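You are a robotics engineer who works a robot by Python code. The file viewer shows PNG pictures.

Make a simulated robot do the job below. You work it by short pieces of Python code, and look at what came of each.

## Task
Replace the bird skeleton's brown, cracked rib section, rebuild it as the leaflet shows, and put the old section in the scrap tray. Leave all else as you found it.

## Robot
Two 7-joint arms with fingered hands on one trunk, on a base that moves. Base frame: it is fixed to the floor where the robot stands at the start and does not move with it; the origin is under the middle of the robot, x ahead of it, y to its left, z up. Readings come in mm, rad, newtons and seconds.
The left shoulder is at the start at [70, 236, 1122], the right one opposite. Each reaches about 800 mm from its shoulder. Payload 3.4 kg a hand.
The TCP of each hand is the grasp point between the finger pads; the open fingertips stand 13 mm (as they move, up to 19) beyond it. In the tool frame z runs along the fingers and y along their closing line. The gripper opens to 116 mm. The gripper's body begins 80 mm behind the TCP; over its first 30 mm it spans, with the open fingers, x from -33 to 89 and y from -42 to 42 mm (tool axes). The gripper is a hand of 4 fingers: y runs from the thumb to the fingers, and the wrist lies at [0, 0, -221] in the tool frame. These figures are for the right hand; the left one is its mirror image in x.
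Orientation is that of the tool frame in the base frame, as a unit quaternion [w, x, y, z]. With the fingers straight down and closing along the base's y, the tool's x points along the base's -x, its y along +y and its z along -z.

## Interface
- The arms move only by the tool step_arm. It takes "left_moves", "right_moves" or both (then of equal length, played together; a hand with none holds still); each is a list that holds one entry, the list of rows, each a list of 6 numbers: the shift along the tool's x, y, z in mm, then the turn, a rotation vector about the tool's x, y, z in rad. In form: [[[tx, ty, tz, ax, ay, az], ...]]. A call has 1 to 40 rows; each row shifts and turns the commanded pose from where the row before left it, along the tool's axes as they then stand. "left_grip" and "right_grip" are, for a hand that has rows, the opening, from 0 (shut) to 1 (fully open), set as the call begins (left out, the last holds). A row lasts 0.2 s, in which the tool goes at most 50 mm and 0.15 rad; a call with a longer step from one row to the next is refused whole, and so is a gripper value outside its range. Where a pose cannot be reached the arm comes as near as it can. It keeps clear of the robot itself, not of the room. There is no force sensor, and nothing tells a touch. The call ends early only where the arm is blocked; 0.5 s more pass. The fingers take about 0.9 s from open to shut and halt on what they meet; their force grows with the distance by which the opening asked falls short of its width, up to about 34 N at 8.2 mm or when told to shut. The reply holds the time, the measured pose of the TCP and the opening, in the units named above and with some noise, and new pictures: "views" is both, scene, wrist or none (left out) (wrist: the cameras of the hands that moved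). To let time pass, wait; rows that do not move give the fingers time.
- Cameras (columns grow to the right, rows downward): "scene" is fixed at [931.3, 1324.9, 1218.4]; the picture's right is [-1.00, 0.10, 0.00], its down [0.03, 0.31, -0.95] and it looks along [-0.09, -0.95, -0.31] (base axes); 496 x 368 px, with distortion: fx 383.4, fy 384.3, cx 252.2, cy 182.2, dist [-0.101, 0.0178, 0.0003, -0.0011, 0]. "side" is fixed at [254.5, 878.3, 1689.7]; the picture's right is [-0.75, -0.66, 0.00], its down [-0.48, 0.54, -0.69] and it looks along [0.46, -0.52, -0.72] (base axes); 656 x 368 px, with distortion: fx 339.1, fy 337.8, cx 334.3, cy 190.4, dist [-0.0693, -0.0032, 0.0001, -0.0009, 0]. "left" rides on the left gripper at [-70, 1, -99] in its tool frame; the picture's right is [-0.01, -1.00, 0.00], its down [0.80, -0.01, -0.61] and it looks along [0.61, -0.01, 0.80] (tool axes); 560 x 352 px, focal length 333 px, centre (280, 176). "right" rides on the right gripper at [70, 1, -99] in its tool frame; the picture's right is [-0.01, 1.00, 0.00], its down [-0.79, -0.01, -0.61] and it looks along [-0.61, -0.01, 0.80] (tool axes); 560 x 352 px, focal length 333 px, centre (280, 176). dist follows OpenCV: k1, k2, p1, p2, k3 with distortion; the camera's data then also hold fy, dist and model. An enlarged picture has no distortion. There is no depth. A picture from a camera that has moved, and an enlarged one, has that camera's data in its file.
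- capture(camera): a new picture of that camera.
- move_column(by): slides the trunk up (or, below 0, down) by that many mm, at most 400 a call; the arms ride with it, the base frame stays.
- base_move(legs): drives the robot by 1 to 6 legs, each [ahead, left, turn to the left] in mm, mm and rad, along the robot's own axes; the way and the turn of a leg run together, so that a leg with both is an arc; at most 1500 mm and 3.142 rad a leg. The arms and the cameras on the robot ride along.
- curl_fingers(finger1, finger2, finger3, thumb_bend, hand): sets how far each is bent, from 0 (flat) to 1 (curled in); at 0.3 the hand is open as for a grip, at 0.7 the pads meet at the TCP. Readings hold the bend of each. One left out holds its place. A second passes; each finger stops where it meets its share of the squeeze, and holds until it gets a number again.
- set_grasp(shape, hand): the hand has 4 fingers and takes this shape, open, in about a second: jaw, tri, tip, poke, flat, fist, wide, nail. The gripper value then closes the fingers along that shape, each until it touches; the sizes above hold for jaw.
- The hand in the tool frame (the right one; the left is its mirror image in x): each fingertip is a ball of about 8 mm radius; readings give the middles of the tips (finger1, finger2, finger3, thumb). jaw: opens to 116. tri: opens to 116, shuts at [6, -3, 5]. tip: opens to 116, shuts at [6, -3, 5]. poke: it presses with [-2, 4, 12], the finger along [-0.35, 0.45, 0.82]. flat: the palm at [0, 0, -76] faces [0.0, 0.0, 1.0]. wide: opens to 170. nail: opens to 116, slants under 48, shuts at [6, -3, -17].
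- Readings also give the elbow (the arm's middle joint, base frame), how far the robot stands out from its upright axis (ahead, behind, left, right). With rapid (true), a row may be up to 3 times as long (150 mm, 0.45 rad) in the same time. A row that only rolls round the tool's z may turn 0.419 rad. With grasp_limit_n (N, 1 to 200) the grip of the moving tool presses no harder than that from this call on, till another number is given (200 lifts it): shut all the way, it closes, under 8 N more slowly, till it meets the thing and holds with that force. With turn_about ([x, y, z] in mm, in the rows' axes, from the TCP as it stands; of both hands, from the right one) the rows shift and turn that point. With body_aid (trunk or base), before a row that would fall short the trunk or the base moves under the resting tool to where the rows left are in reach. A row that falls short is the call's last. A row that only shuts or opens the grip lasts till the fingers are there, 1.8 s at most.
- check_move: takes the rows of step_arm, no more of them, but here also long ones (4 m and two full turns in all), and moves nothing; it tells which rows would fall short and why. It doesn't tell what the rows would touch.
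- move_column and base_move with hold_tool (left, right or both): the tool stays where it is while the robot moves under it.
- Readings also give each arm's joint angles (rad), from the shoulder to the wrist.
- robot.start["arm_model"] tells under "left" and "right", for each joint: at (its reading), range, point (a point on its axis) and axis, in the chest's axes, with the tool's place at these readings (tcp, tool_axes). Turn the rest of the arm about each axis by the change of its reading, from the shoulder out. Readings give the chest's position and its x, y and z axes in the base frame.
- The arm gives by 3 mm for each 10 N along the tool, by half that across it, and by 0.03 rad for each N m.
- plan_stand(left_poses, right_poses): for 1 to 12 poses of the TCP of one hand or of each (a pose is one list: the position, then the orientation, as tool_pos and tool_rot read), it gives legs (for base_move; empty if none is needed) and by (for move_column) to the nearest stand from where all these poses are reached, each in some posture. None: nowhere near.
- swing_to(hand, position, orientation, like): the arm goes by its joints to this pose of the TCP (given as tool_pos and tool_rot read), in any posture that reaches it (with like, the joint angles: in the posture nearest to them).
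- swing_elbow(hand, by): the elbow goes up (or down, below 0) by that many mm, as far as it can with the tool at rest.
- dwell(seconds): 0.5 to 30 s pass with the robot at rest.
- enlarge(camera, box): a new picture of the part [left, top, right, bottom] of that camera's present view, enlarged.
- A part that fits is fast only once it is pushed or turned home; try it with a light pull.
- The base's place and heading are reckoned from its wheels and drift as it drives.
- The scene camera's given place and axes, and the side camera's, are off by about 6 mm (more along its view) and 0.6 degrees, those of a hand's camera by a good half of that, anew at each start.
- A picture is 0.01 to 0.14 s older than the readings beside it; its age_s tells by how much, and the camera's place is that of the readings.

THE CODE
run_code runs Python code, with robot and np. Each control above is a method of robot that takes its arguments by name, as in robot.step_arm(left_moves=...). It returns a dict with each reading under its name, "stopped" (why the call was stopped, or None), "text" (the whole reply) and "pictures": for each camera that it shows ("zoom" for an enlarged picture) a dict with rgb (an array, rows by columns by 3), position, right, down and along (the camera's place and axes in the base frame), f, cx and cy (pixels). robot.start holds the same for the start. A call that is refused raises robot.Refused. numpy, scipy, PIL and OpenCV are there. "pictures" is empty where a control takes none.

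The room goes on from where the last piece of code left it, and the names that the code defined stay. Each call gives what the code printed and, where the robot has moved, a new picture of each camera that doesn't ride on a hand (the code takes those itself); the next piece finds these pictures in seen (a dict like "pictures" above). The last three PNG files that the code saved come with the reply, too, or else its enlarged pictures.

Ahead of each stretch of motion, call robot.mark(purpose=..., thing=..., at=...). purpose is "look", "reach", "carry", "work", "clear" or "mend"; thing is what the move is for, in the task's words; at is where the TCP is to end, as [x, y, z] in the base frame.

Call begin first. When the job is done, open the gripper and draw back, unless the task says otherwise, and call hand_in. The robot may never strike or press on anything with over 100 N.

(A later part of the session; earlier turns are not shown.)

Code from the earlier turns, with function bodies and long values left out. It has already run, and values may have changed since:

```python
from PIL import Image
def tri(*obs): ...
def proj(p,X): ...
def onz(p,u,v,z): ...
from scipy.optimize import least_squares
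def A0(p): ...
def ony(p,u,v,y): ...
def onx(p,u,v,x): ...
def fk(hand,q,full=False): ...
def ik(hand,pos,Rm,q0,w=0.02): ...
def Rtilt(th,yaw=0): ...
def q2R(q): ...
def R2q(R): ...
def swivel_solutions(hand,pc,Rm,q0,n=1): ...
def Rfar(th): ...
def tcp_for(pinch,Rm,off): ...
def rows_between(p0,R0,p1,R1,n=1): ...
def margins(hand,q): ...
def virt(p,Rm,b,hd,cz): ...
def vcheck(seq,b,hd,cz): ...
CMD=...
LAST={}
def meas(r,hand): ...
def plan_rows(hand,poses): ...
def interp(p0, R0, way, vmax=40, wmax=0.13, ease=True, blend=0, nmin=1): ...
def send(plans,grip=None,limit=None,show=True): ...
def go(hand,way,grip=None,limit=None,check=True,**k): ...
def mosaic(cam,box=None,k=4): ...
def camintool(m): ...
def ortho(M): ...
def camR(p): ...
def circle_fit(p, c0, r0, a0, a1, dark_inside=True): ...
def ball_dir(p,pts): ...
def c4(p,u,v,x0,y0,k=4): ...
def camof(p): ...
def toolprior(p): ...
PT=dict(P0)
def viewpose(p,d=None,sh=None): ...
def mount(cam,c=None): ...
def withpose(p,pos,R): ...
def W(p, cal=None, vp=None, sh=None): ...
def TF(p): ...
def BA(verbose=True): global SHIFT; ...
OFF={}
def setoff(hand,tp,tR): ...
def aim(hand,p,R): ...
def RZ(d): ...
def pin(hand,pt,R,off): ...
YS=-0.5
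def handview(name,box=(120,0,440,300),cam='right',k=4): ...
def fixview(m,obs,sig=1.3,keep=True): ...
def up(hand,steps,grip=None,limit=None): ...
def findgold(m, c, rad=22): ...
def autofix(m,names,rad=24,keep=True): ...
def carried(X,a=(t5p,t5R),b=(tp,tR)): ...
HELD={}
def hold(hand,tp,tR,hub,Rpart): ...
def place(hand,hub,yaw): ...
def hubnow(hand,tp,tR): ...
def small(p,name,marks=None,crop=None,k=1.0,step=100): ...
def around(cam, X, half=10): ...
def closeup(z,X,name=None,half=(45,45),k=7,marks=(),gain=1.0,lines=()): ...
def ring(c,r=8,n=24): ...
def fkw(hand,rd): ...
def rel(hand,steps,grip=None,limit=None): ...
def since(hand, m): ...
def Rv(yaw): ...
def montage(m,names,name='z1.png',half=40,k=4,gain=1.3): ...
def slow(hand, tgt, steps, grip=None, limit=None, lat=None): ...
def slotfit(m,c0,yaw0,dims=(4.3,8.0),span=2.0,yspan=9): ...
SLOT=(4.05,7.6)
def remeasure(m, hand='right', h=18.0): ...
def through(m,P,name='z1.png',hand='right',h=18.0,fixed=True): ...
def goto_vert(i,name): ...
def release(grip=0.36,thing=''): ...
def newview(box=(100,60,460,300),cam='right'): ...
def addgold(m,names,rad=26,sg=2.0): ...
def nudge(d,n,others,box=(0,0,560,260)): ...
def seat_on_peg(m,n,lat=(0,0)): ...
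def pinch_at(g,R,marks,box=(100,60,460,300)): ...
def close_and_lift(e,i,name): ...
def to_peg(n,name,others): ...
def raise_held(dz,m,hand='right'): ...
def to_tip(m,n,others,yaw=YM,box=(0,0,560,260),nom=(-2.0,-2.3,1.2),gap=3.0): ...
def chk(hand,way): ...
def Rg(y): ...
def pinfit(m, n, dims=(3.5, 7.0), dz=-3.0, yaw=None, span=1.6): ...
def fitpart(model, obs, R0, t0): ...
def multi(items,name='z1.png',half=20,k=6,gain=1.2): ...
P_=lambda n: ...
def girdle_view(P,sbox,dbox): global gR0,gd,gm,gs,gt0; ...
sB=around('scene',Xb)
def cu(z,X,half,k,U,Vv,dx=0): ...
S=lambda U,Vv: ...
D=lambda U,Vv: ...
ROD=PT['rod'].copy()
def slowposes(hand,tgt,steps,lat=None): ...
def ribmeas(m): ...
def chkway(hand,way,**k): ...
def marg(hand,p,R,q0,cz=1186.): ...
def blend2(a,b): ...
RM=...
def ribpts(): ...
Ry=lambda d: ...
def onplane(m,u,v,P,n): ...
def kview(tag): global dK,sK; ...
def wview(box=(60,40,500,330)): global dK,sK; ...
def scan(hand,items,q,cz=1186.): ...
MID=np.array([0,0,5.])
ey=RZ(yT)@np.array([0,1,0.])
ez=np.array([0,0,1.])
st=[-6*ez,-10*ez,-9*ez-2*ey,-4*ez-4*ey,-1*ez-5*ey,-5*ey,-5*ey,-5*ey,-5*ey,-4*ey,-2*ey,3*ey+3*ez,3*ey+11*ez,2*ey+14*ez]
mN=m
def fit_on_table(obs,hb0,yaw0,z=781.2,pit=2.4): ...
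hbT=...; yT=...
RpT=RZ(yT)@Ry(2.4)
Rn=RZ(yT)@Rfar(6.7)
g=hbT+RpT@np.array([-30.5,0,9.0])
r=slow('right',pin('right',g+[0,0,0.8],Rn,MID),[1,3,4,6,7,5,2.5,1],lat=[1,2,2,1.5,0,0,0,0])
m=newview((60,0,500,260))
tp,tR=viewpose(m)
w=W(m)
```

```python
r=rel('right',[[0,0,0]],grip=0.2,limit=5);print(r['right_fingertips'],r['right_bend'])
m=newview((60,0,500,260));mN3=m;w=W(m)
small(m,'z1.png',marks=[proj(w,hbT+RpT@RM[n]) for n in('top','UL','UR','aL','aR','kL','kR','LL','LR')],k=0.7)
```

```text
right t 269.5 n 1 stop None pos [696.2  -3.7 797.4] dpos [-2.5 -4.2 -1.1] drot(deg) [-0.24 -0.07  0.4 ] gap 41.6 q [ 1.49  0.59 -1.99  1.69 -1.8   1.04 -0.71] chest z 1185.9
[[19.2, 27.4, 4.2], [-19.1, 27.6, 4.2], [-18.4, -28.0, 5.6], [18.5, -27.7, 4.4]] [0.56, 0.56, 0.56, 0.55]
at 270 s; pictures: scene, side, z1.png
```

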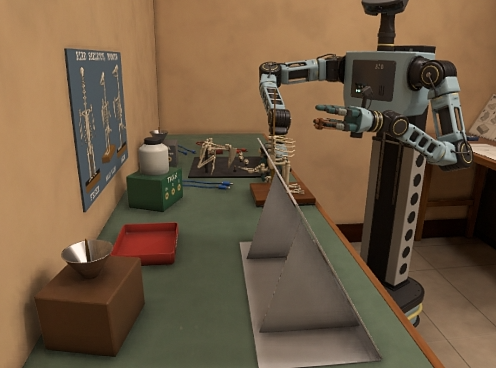

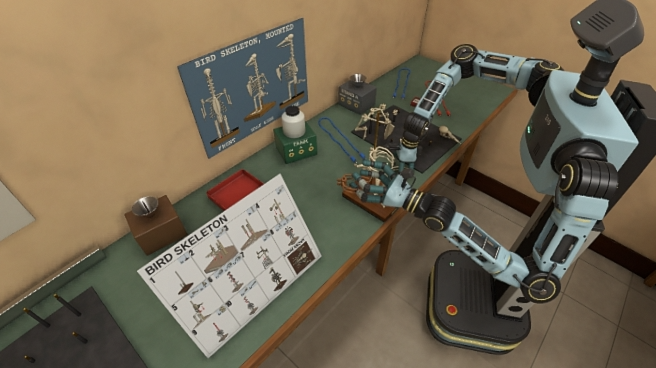

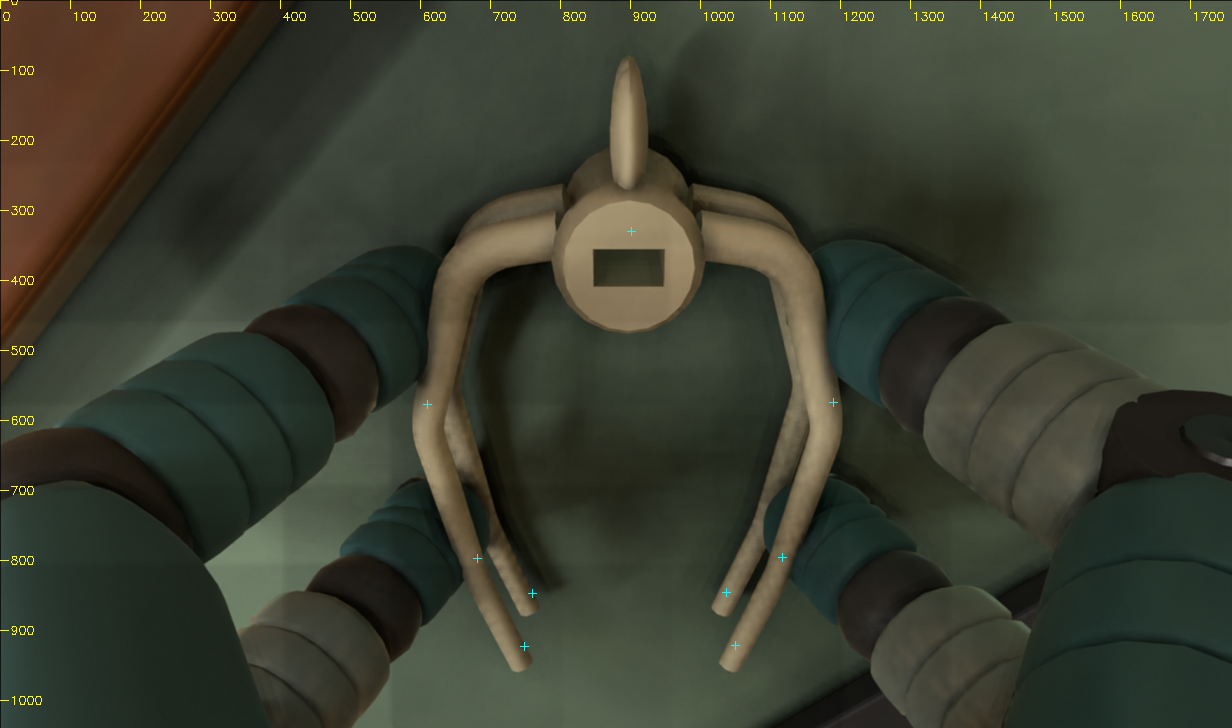

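```python
robot.mark(purpose='carry',thing='new rib section',at=[696,141,1020])
p,R=CMD['right'];R1=OFF['right'][1].T@RZ(20)@Rfar(5)
r=go('right',[(p+[0,0,25],R),(p+[5,-8,90],R1)],vmax=22,wmax=0.1);print(r['right_fingertips'])
mN4=newview((60,0,500,260))
Image.fromarray(blend2(mN3,mN4)[0:1000,450:1350]).save('z1.png')
```

```text
right t 271.7 n 8 stop None pos [700.2 -12.7 887. ] dpos [-3.5 -5.2 -1.5] drot(deg) [-0.43  0.03  0.19] gap 41.7 q [ 1.66  0.65 -1.91  1.79 -1.66  1.25 -0.28] chest z 1186.9
[[19.2, 27.4, 4.2], [-19.1, 27.6, 4.2], [-19.1, -29.8, 3.6], [18.5, -27.7, 4.4]]
at 272 s; pictures: scene, side, z1.png
```

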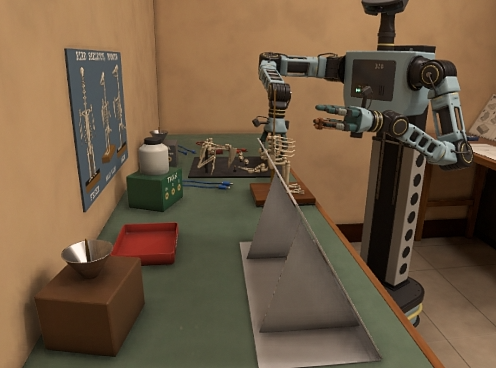

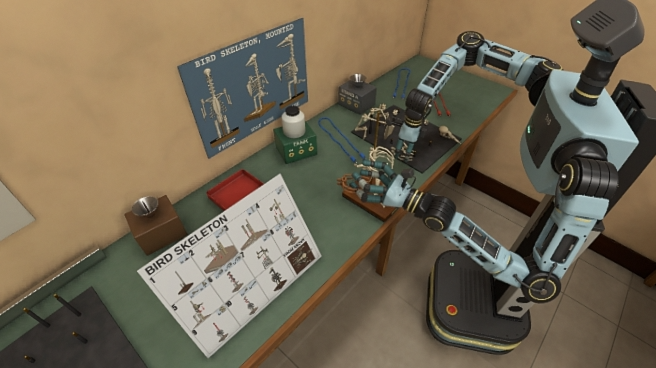

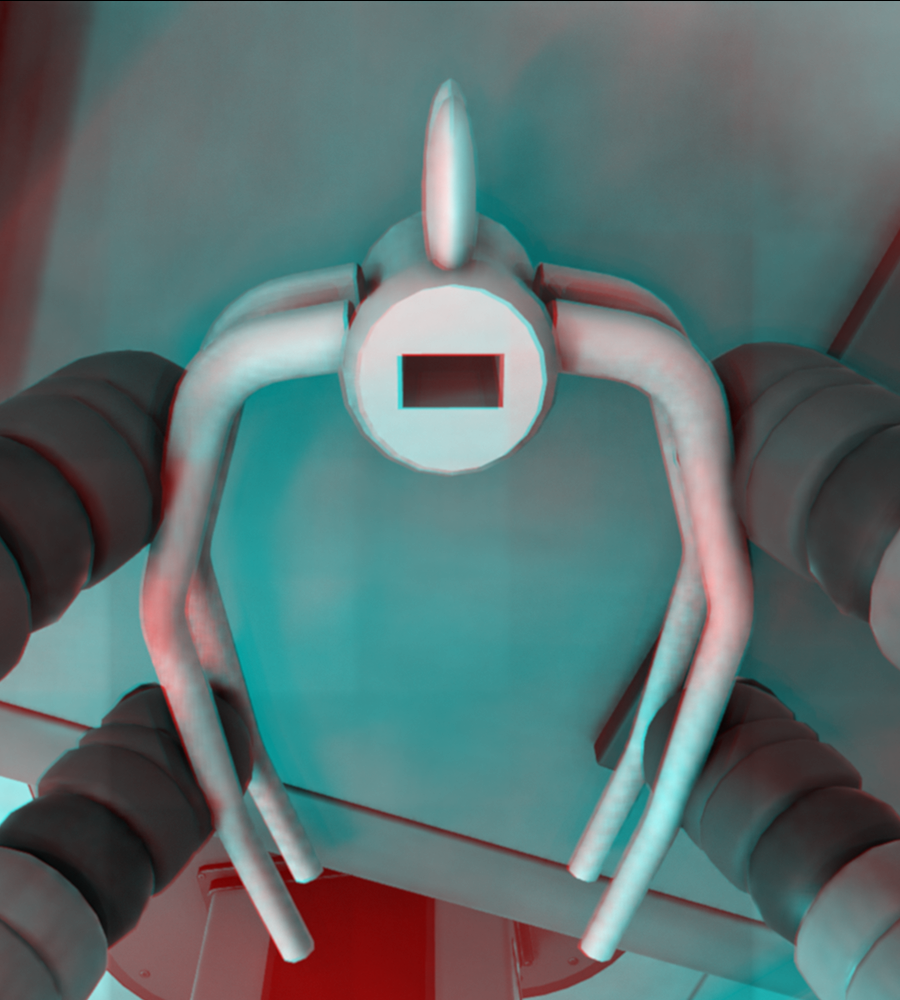

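```python
tp,tR=viewpose(mN4)
Rp,hb=fitpart(RM,[('top',mN4,900.5,380.5),('UL',mN4,746,945),('UR',mN4,1047,943),('LL',mN4,757,868),('LR',mN4,1034,866),('aL',mN4,614,605),('aR',mN4,1178,600)],RZ(20)@Ry(-3),tp+tR@np.array([30,0,14.]))
hold('right',tp,tR,hb,Rp);print(HELD['right'],'hand lean',np.degrees(np.arcsin(HELD['right'][1][2,0])))
OFF['right']=(np.array([-2.5,-2.8,0.3]),tR@CMD['right'][1].T)
r=go('right',[place('right',(730,10,1100),5),place('right',(728,60,1160),YS),place('right',ROD+[0,-6,30],YS),place('right',ROD+[0,0,24],YS)],vmax=32,blend=20);print(r['right_fingertips'])
m=newview((60,0,500,352));mN5=m;tp,tR=autofix(m,['hipR','hipL'],rad=16,keep=False)
sR=around('scene',[705,141,1160]);dR=around('side',[705,141,1160]);hb,_=hubnow('right',tp,tR);Rp=tR@HELD['right'][1]
small(m,'z1.png',marks=[proj(W(m),x) for x in (ROD,PT['hipR'],PT['hipL'],hb+Rp@RM['top'])],k=0.6)
closeup(sR,[705,141,1160],'z2.png',half=(110,80),k=6,gain=1.3,marks=[ROD]+[hb+Rp@RM[n] for n in('top','bot','blU','blL','UL','LL','UR','LR')])
```

```text
res [-0.7 -3.7  2.2 -1.  -1.9 -1.3  1.2  0.1 -2.1 -0.1 -0.2  3.   1.5  3.4] t [726.13  -2.66 869.73] rot [-0.48  4.3  19.84]
(array([25.71, -0.16, 19.04]), array([[ 0.99,  0.01,  0.16],
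       [ 0.01, -1.  ,  0.01],
       [ 0.16, -0.  , -0.99]])) hand lean 9.220303309748688
right t 275.3 n 14 stop None pos [ 696.3  141.  1169.9] dpos [-4.9 -2.4  1.2] drot(deg) [-0.15  0.03 -0.08] gap 41.6 q [ 2.05 -0.04 -1.66  0.87 -1.31  1.77 -0.18] chest z 1185.4
[[19.2, 27.4, 4.2], [-19.1, 27.6, 4.2], [-19.1, -29.8, 3.6], [18.5, -27.7, 4.4]]
[]
at 275 s; pictures: scene, side, z1.png, z2.png
```

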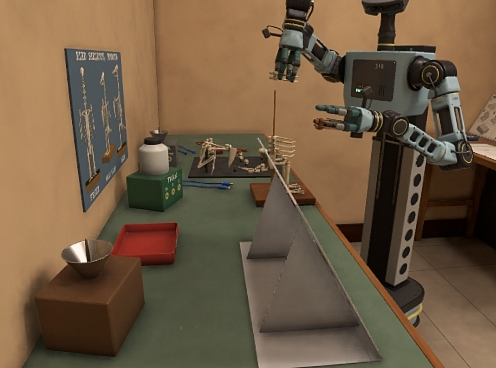

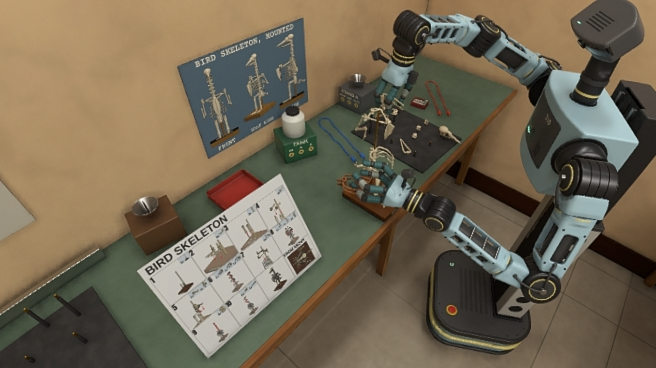

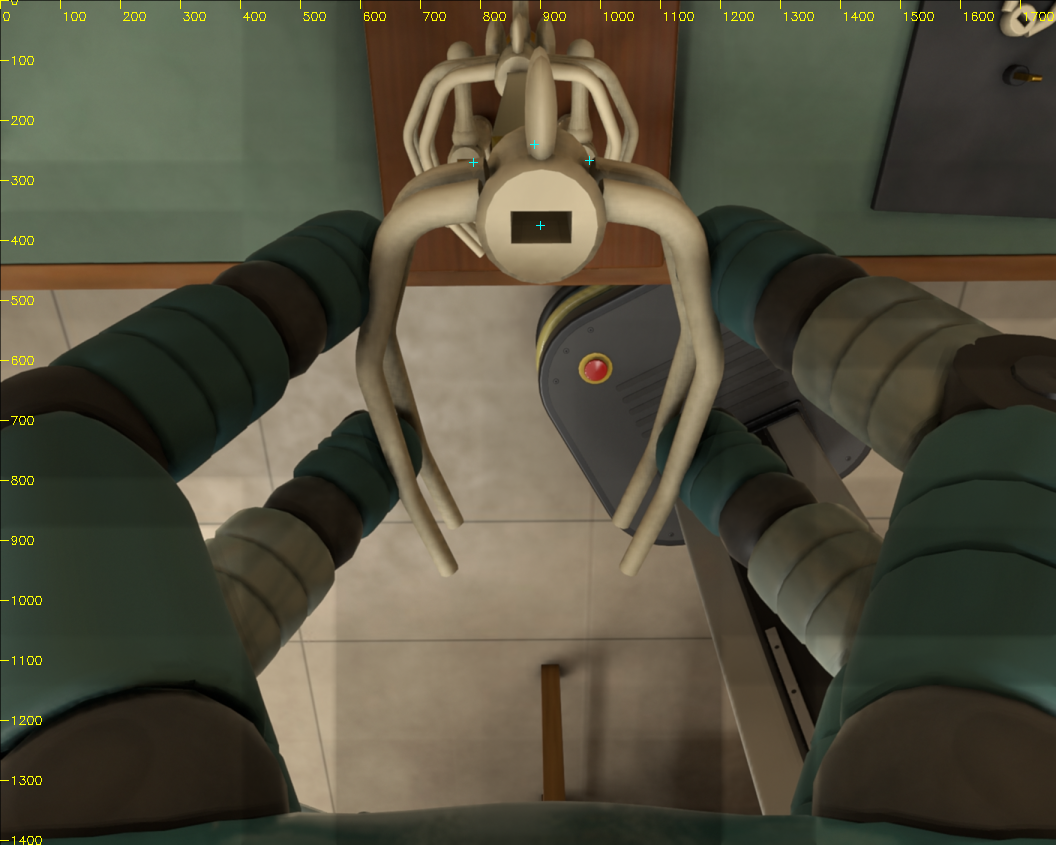

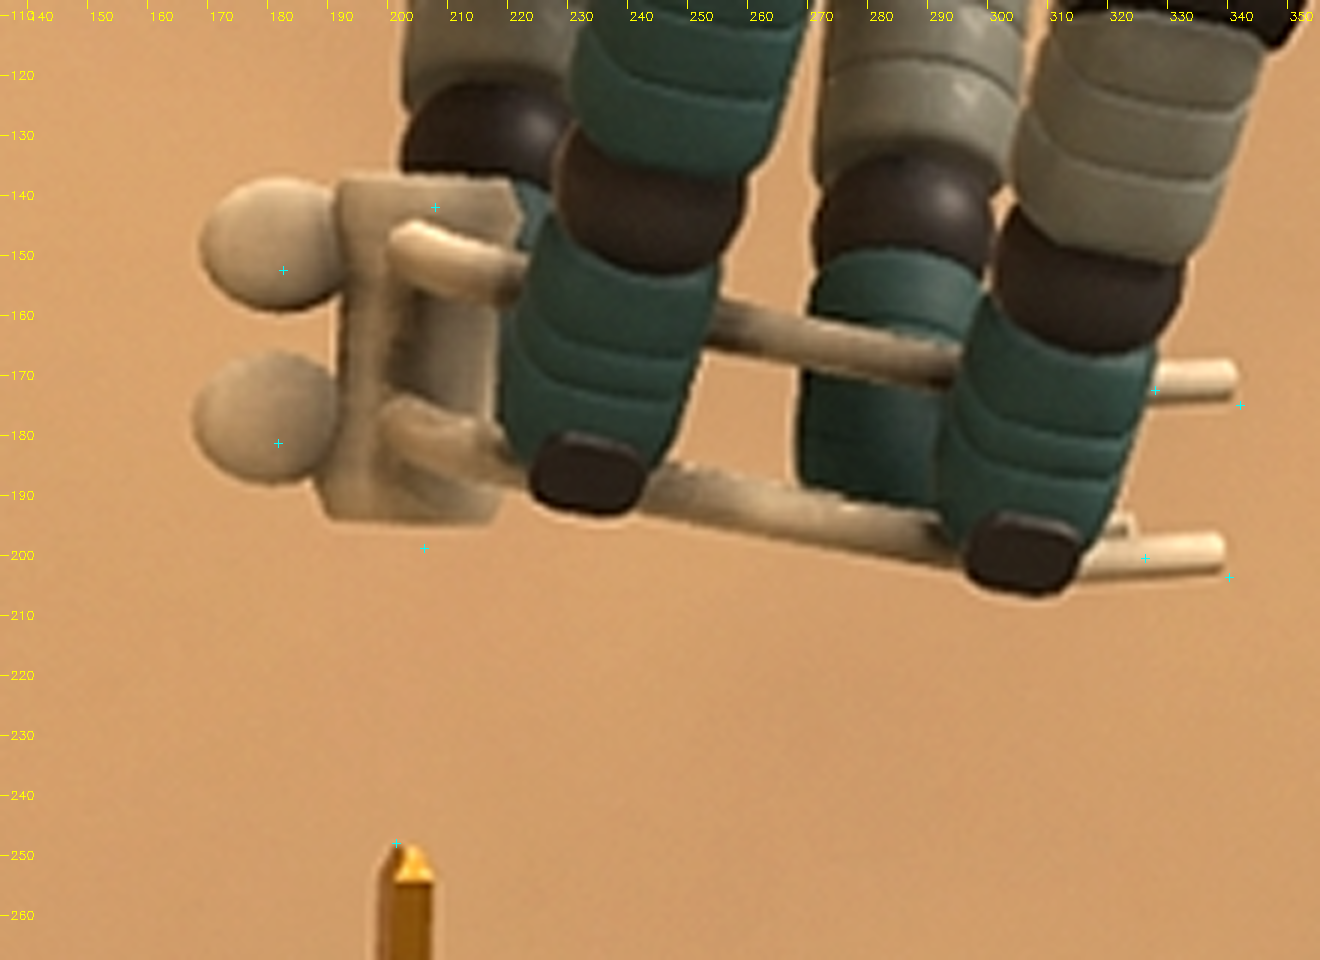

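```python
w=W(mN5);mm=dict(mN5);mm['rgb']=(mN5['rgb']*1.7).clip(0,255).astype(np.uint8)
rodpts=[ROD*[1,1,0]+RZ(YS)@np.array([1.75,s*3.5,0])+[0,0,z] for s in(1,-1) for z in(986,1010,1040,1070,1100,1127)]
a=small(mm,None,marks=[proj(w,x) for x in rodpts+[PT['hipL'],PT['hipR']]],crop=(720,20,1040,320),k=2.6,step=20)
b=closeup(dR,[720,141,1150],None,half=(40,65),k=6,gain=1.4,marks=[ROD,hb,hb+Rp@RM['top'],hb+Rp@RM['blU'],hb+Rp@RM['blL']])
Image.fromarray(np.hstack([a[:780],b[:780]])).save('z1.png')
sS=around('scene',[727,141,1050]);closeup(sS,[727,141,1060],'z2.png',half=(60,170),k=3,gain=1.3,marks=[ROD*[1,1,0]+[0,0,z] for z in(986,1020,1060,1100,1130.4)])
print(LAST['right']['t'],CMD['right'][0])
```

```text
275.3 [ 701.18  143.38 1168.69]
at 275 s; pictures: z1.png, z2.png
```

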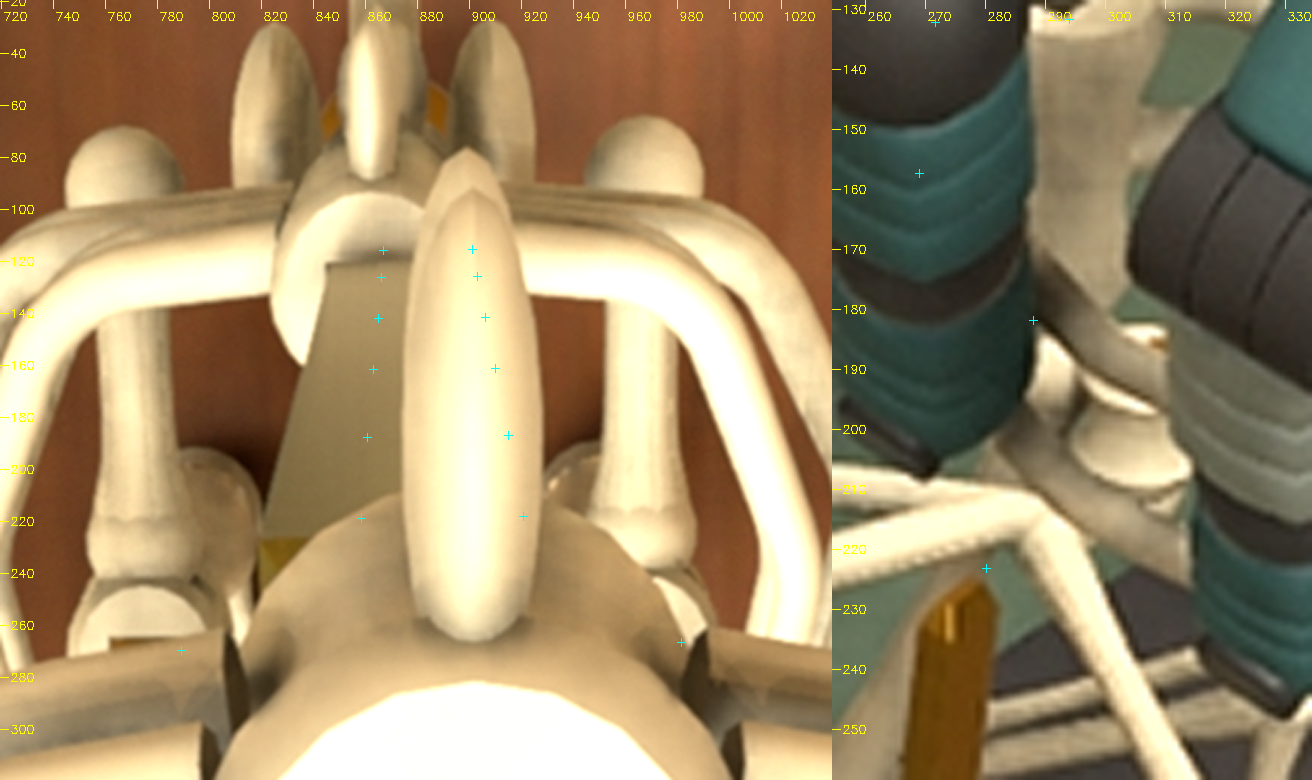

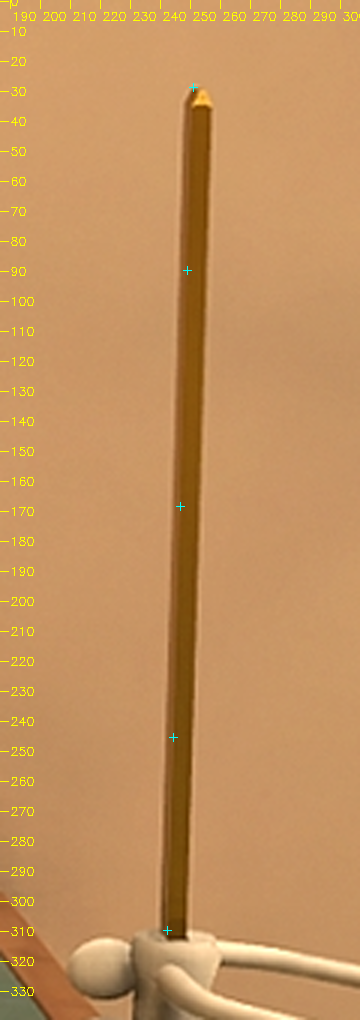

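```python
tp,tR=viewpose(mN5);w=W(mN5)
Rp,hb=fitpart(RM,[('top',mN5,901.5,378),('UL',mN5,748,950),('UR',mN5,1050,948),('LL',mN5,757,869),('LR',mN5,1035,870),('top',sR,206.3,137),('bot',sR,203.7,194.3),('blU',sR,180.5,148.3),('blL',sR,179.3,177.2),('UL',sR,341.5,171),('LL',sR,339.5,199.7),('LR',sR,324.5,195)],Rp,hb)
c_,yw_,sc_,cn_=slotfit(mN5,hb+Rp@RM['top'],0,SLOT,span=1.0,yspan=6);print('slot',c_,yw_,sc_,'fit top',hb+Rp@RM['top'])
print('rod by hand cam: chamfer',onz(w,820,226.5,1127.2)-[1.75,3.5,0],'foot',onz(w,845,121,986)-[1.75,3.5,0])
print('rod by fixed cams',tri((W(sR),203,248.5),(W(dR),275,227.5)))
sP=around('scene',[720,141,905]);dP=around('side',[720,141,905])
multi([(sP,PT['tailpin']),(sP,PT['hipL']),(sP,PT['hipR']),(dP,PT['tailpin']),(dP,PT['hipL']),(dP,PT['hipR'])],half=20,k=6)
```

```text
res [ 0.1 -2.2  0.4 -0.7 -1.5  0.   1.4  1.6 -0.1  0.4  1.   0.1  1.6 -0.6  1.5 -1.2  1.8 -1.5 -0.9  0.2 -0.9  0.2  0.8  1.9] t [ 726.22  140.05 1157.13] rot [-0.19 -0.41 -0.9 ]
slot [ 725.77  140.16 1184.93] -1.2587395393141825 20.800397872924805 fit top [ 726.02  140.15 1184.93]
rod by hand cam: chamfer [ 726.46  144.87 1127.2 ] foot [726.27 145.13 986.  ]
rod by fixed cams (array([ 727.1,  145.2, 1130.3]), array([0.2, 0.2]))
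scene [170.6 203.5]; scene [319.1 188.1]; scene [299.7 164.2]; side [268.9 165. ]; side [348.1 229.5]; side [402.1 182.1];
at 275 s; pictures: z1.png
```

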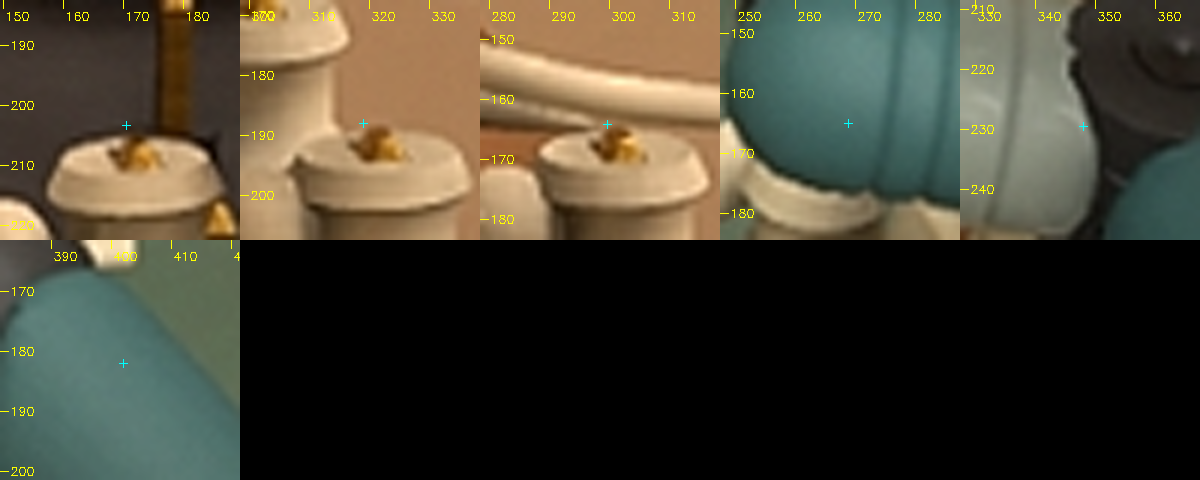

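```python
dS=np.array([-0.15,4.5,0.])
for n in ['beak','jawtip','stpin','wingL','wingR','tailpin','hipL','hipR','rod']: PT[n]=PT[n]+dS
ROD=np.array([727.0,145.1,1130.3]);PT['rod']=ROD.copy();YS=-0.4
hold('right',tp,tR,hb-[0.1,0,0],RZ(-0.15)@Rp);print(HELD['right'])
setoff('right',tp+[0.55,0.2,0],tR);print(OFF['right'][0])
OFF['right']=(0.6*OFF['right'][0]+0.4*np.array([-2.5,-2.8,0.8]),OFF['right'][1])
r=slow('right',place('right',ROD+[0,0,3.5],YS),[3,6,7,5,2.5],lat=[2,2,1,0,0])
def ribcheck():
    global mN6,sR
    mN6=m=newview((180,0,380,260));tp,tR=viewpose(m);hb,_=hubnow('right',tp,tR);Rp=tR@HELD['right'][1];w=W(m)
    sR=around('scene',[712,145,hb[2]+5]);print('hub',hb,'-ROD',hb-ROD,_)
    mm=dict(m);mm['rgb']=(m['rgb']*1.7).clip(0,255).astype(np.uint8)
    rodpts=[ROD*[1,1,0]+RZ(YS)@np.array([1.75,s*3.5,0])+[0,0,z] for s in(1,-1) for z in(986,1040,1100,1127)]
    a=small(mm,None,marks=[proj(w,x) for x in rodpts+[hb+Rp@RM['top']]],crop=(260,0,560,450),k=1.7,step=20)
    b=closeup(sR,[720,145,hb[2]+5],None,half=(70,64),k=6,gain=1.3,marks=[ROD]+[hb+Rp@RM[n] for n in('top','bot','blU','blL')])
    Image.fromarray(np.hstack([a[:760],b[:760]])).save('z1.png')
ribcheck()
```

```text
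(array([26.81,  0.18, 16.76]), array([[ 0.99,  0.01,  0.15],
       [ 0.01, -1.  , -0.  ],
       [ 0.15,  0.  , -0.99]]))
[-3.67 -2.68  0.67]
right t 277.4 n 5 stop None pos [ 697.   145.2 1145.2] dpos [-4.1 -2.7 -0.3] drot(deg) [-0.29 -0.03  0.08] gap 41.6 q [ 2.01 -0.02 -1.66  0.92 -1.32  1.73 -0.16] chest z 1185.4
hub [ 726.17  144.91 1132.49] -ROD [-0.83 -0.19  2.19] [-0.15  0.   -0.31]
at 277 s; pictures: scene, side, z1.png
```

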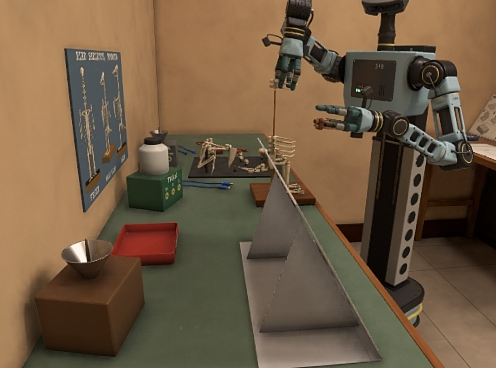

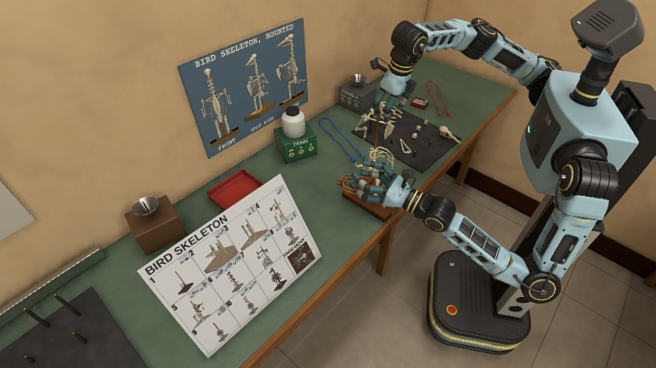

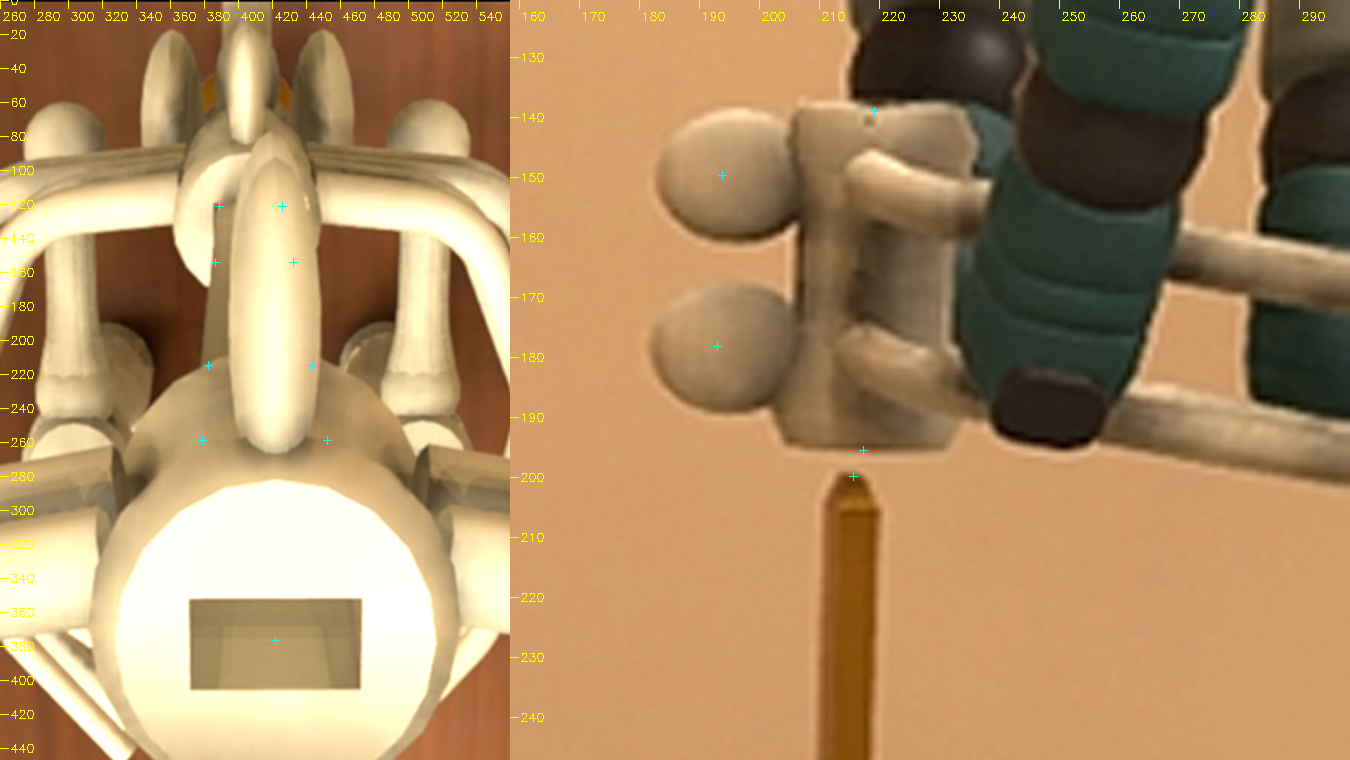

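```python
robot.mark(purpose='work',thing='new rib section (thread it on the rod)',at=(CMD['right'][0]+[0,0,-125]).round().tolist())
r=rel('right',[[0.7,0.3,-0.3],[0.4,0.2,-1.0],[0,0,-2],[0,0,-3],[0,0,-4],[0,0,-4],[0,0,-2]]);print(r['right_fingertips'])
ribcheck()
```

```text
right t 279.1 n 7 stop None pos [ 698.3  145.3 1128.5] dpos [-3.9 -3.1 -0.7] drot(deg) [-0.29 -0.03  0.08] gap 41.6 q [ 1.98  0.   -1.68  0.96 -1.33  1.7  -0.14] chest z 1185.4
[[19.2, 27.4, 4.2], [-19.1, 27.6, 4.2], [-19.1, -29.8, 3.6], [18.5, -27.7, 4.4]]
hub [ 727.57  145.37 1115.75] -ROD [  0.57   0.27 -14.55] [-0.13  0.01 -0.26]
at 279 s; pictures: scene, side, z1.png
```

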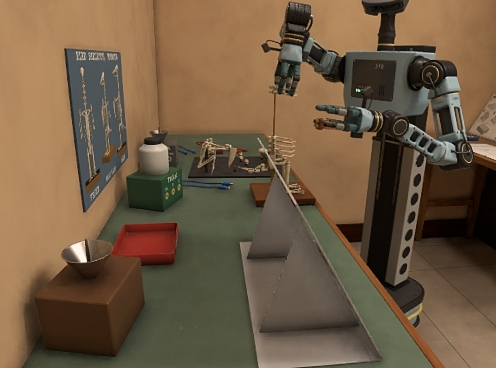

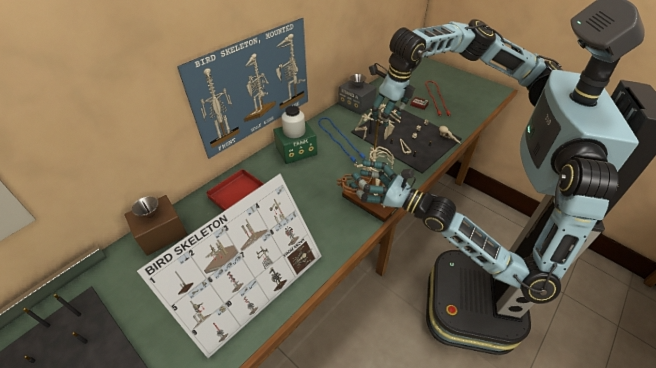

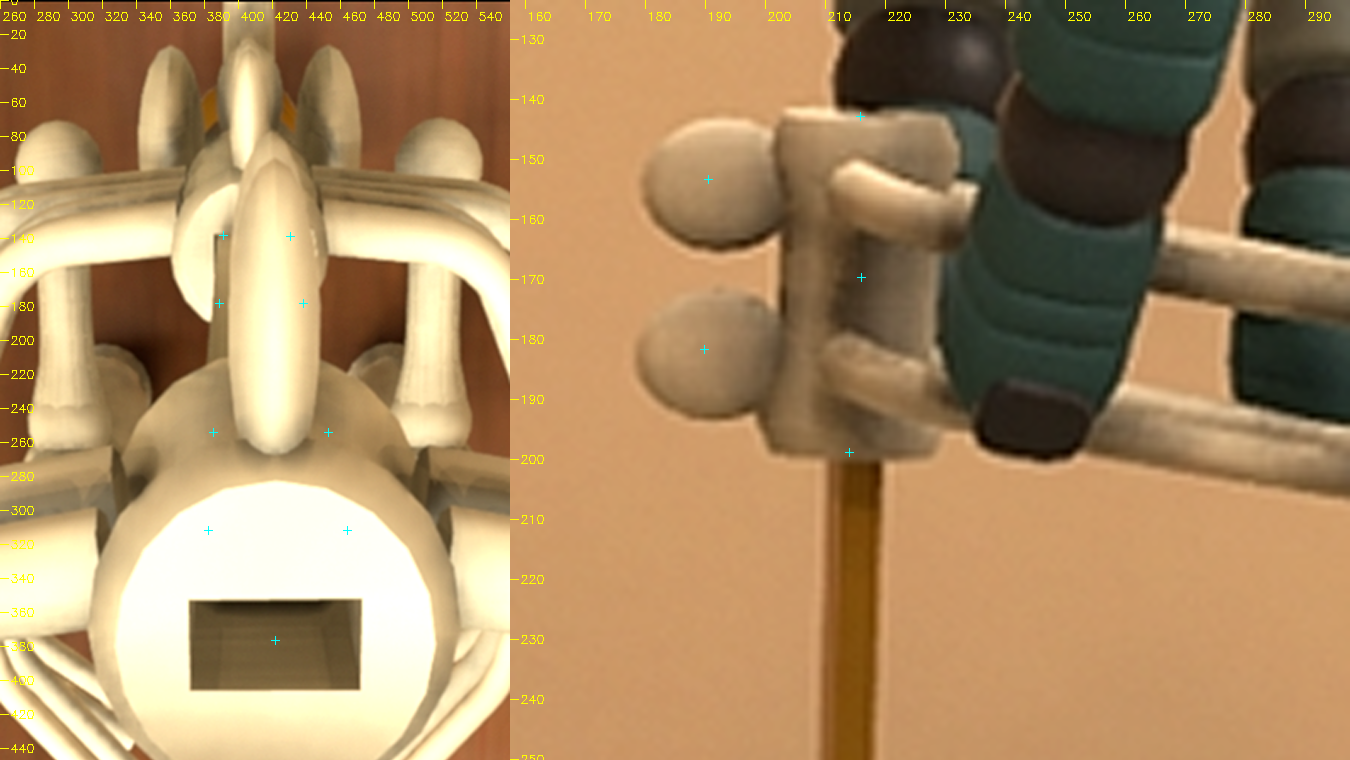

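```python
hb,_=hubnow('right',*viewpose(mN6))
sC=around('scene',[720,145,hb[2]+125])
im=closeup(sC,[720,145,hb[2]+125],None,half=(150,110),k=4,gain=1.5,marks=[[727,145.1,hb[2]+z] for z in range(84,165,10)])
Image.fromarray(im).save('z1.png');print([ (z,proj(W(sC),[727,145.1,hb[2]+z]).round()) for z in (84,124,144)])
```

```text
[(84, array([231., 271.])), (124, array([234., 188.])), (144, array([235., 145.]))]
at 279 s; pictures: z1.png
```

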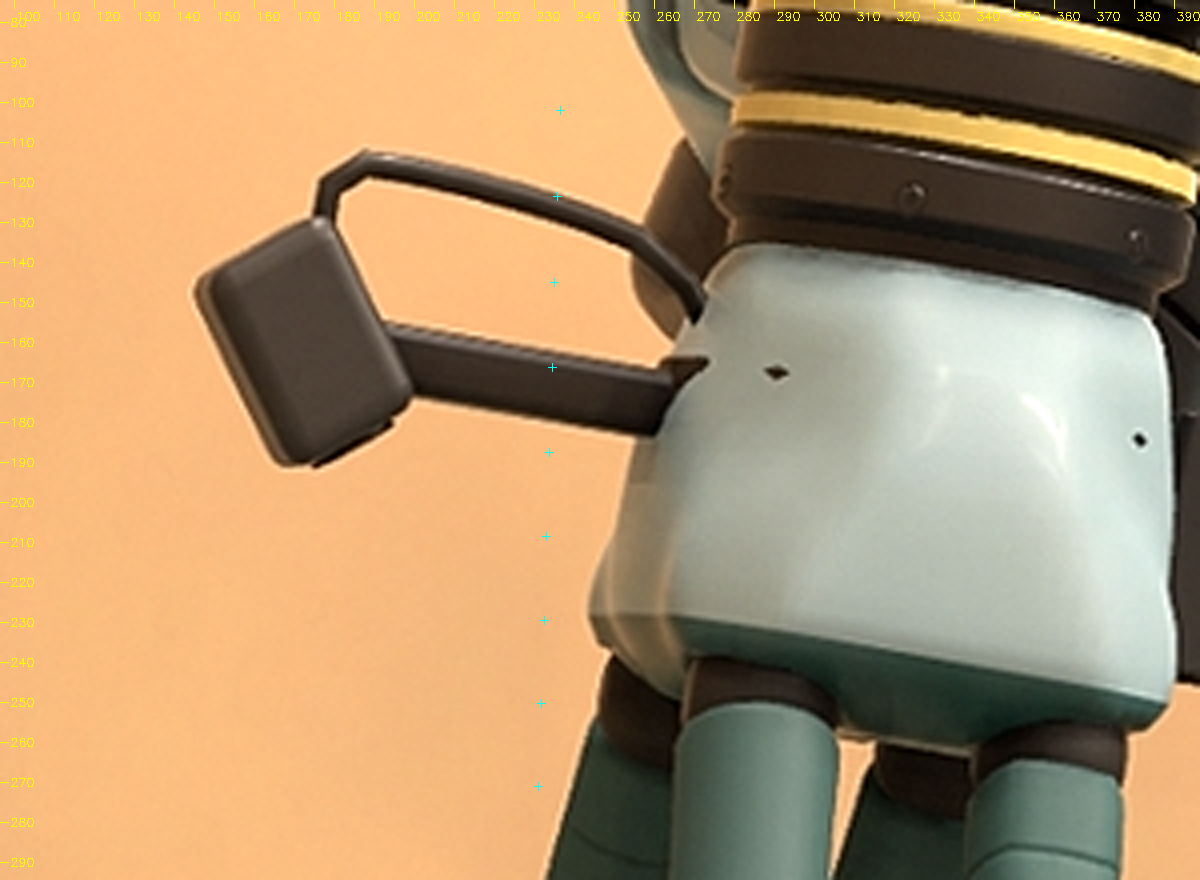

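```python
st=[3,7,11,13,13,13,13,13,11,7,4]
r=rel('right',[[0.5*s/108,0,-s] for s in st]);print(r['right_fingertips'])
mN7=newview((180,0,380,260));tp,tR=viewpose(mN7);hb,_=hubnow('right',tp,tR);print(hb,_)
sR=around('scene',[705,145,1010]);a=closeup(sR,[705,145,1005],None,half=(110,70),k=3,gain=1.3,marks=[hb])
sC=around('scene',[720,145,1125]);b=closeup(sC,[720,145,1125],None,half=(110,70),k=3,gain=1.5,marks=[ROD])
Image.fromarray(np.hstack([a,b])).save('z1.png')
```

```text
right t 281.8 n 11 stop None pos [ 699.1  144.8 1019.3] dpos [-3.6 -3.6 -1.9] drot(deg) [-0.29 -0.03  0.08] gap 41.6 q [ 1.82  0.07 -1.77  1.15 -1.43  1.51 -0.04] chest z 1185.4
[[19.2, 27.4, 4.2], [-19.1, 27.6, 4.2], [-19.1, -29.8, 3.6], [18.5, -27.7, 4.4]]
[ 727.6   143.87 1006.84] [-0.13 -0.01 -0.26]
at 282 s; pictures: scene, side, z1.png
```

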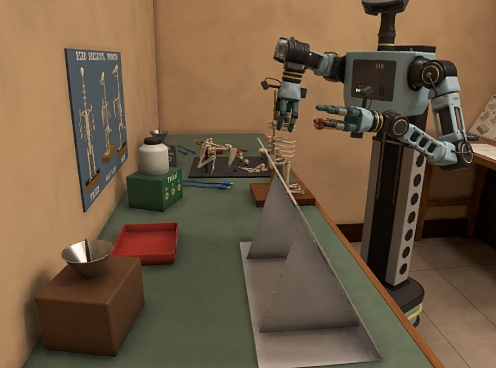

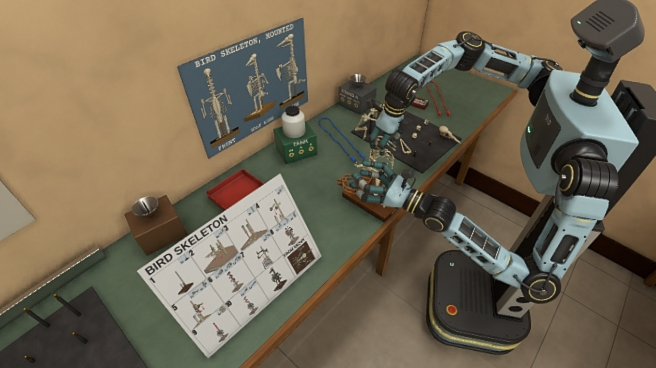

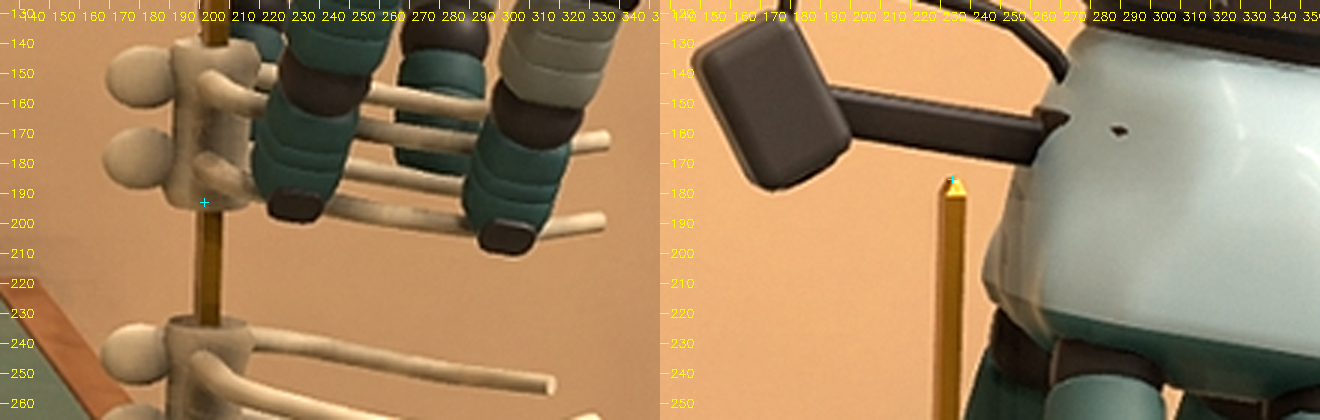

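```python
r=rel('right',[[0,0,0]],grip=0.44);print(r['right_fingertips'])
sR=around('scene',[705,145,1005])
def ribmarks(z,hbz=986.): 
    return [np.array([727.0,145.1,hbz])+RZ(YS)@RM[n] for n in('blU','blL','UL','LL','UR','LR','top')]
a=closeup(sR,[705,145,1000],None,half=(110,55),k=6,gain=1.4,marks=ribmarks(sR));Image.fromarray(a).save('z1.png')
print('brown, before: tips seen minus model',[(np.array(uv)-proj(W(sB),np.array([727.1,140.6,986.])+RZ(-0.5)@RM[n])).round(1) for n,uv in dict(blU=(165.5,171.3),UL=(320.5,194),LL=(318.5,220.7),UR=(306,183.3),LR=(304,209.3)).items()])
```

```text
right t 283.0 n 1 stop None pos [ 699.6  144.4 1019.2] dpos [-3.1 -4.  -2. ] drot(deg) [-0.29 -0.03  0.08] gap 50.4 q [ 1.82  0.07 -1.77  1.15 -1.43  1.51 -0.04] chest z 1185.4
[[19.0, 33.4, 3.7], [-19.6, 32.7, 4.2], [-18.2, -32.6, 3.7], [18.6, -33.3, 3.9]]
brown, before: tips seen minus model [array([0.4, 0.5]), array([1.3, 0.6]), array([1. , 0.8]), array([0.3, 0.9]), array([-0.2,  0.9])]
at 283 s; pictures: scene, side, z1.png
```

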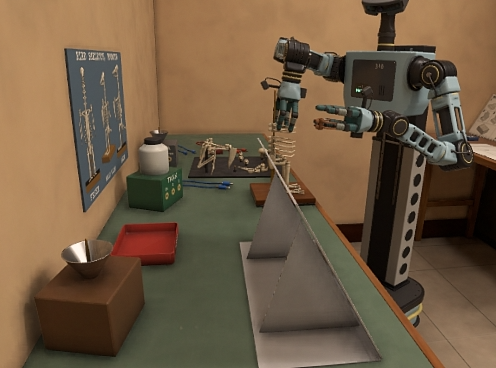

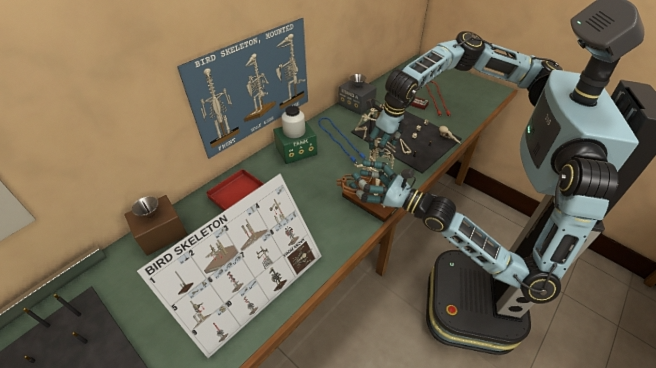

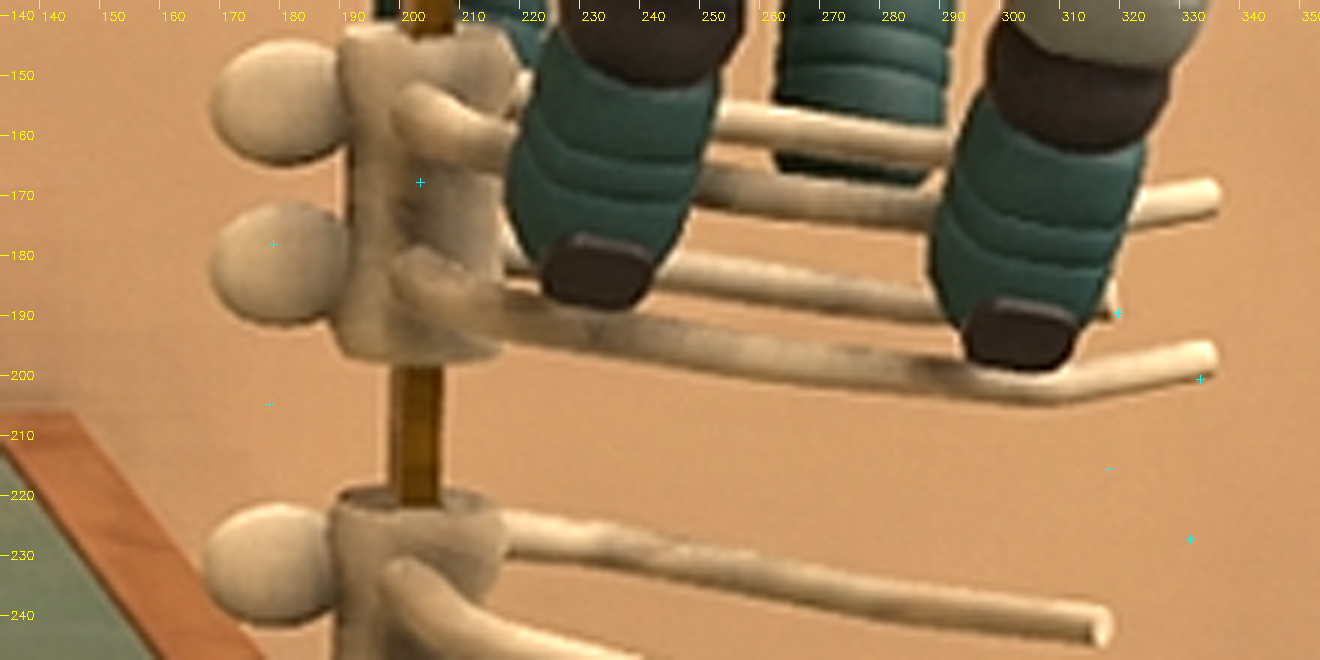

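```python
r=rel('right',[[0,0,0]],grip=0.56);print(r['right_fingertips'])
sR=around('scene',[705,145,1005])
a=closeup(sR,[705,145,1000],None,half=(110,55),k=6,gain=1.4,marks=ribmarks(sR));Image.fromarray(a).save('z1.png')
```

```text
right t 283.9 n 1 stop None pos [ 699.6  144.4 1019.3] dpos [-3.1 -4.  -1.9] drot(deg) [-0.29 -0.03  0.08] gap 63.1 q [ 1.82  0.07 -1.77  1.15 -1.43  1.51 -0.04] chest z 1185.4
[[19.3, 39.6, 4.2], [-19.1, 39.5, 3.6], [-18.8, -39.7, 4.9], [19.3, -39.4, 4.1]]
at 284 s; pictures: scene, side, z1.png
```

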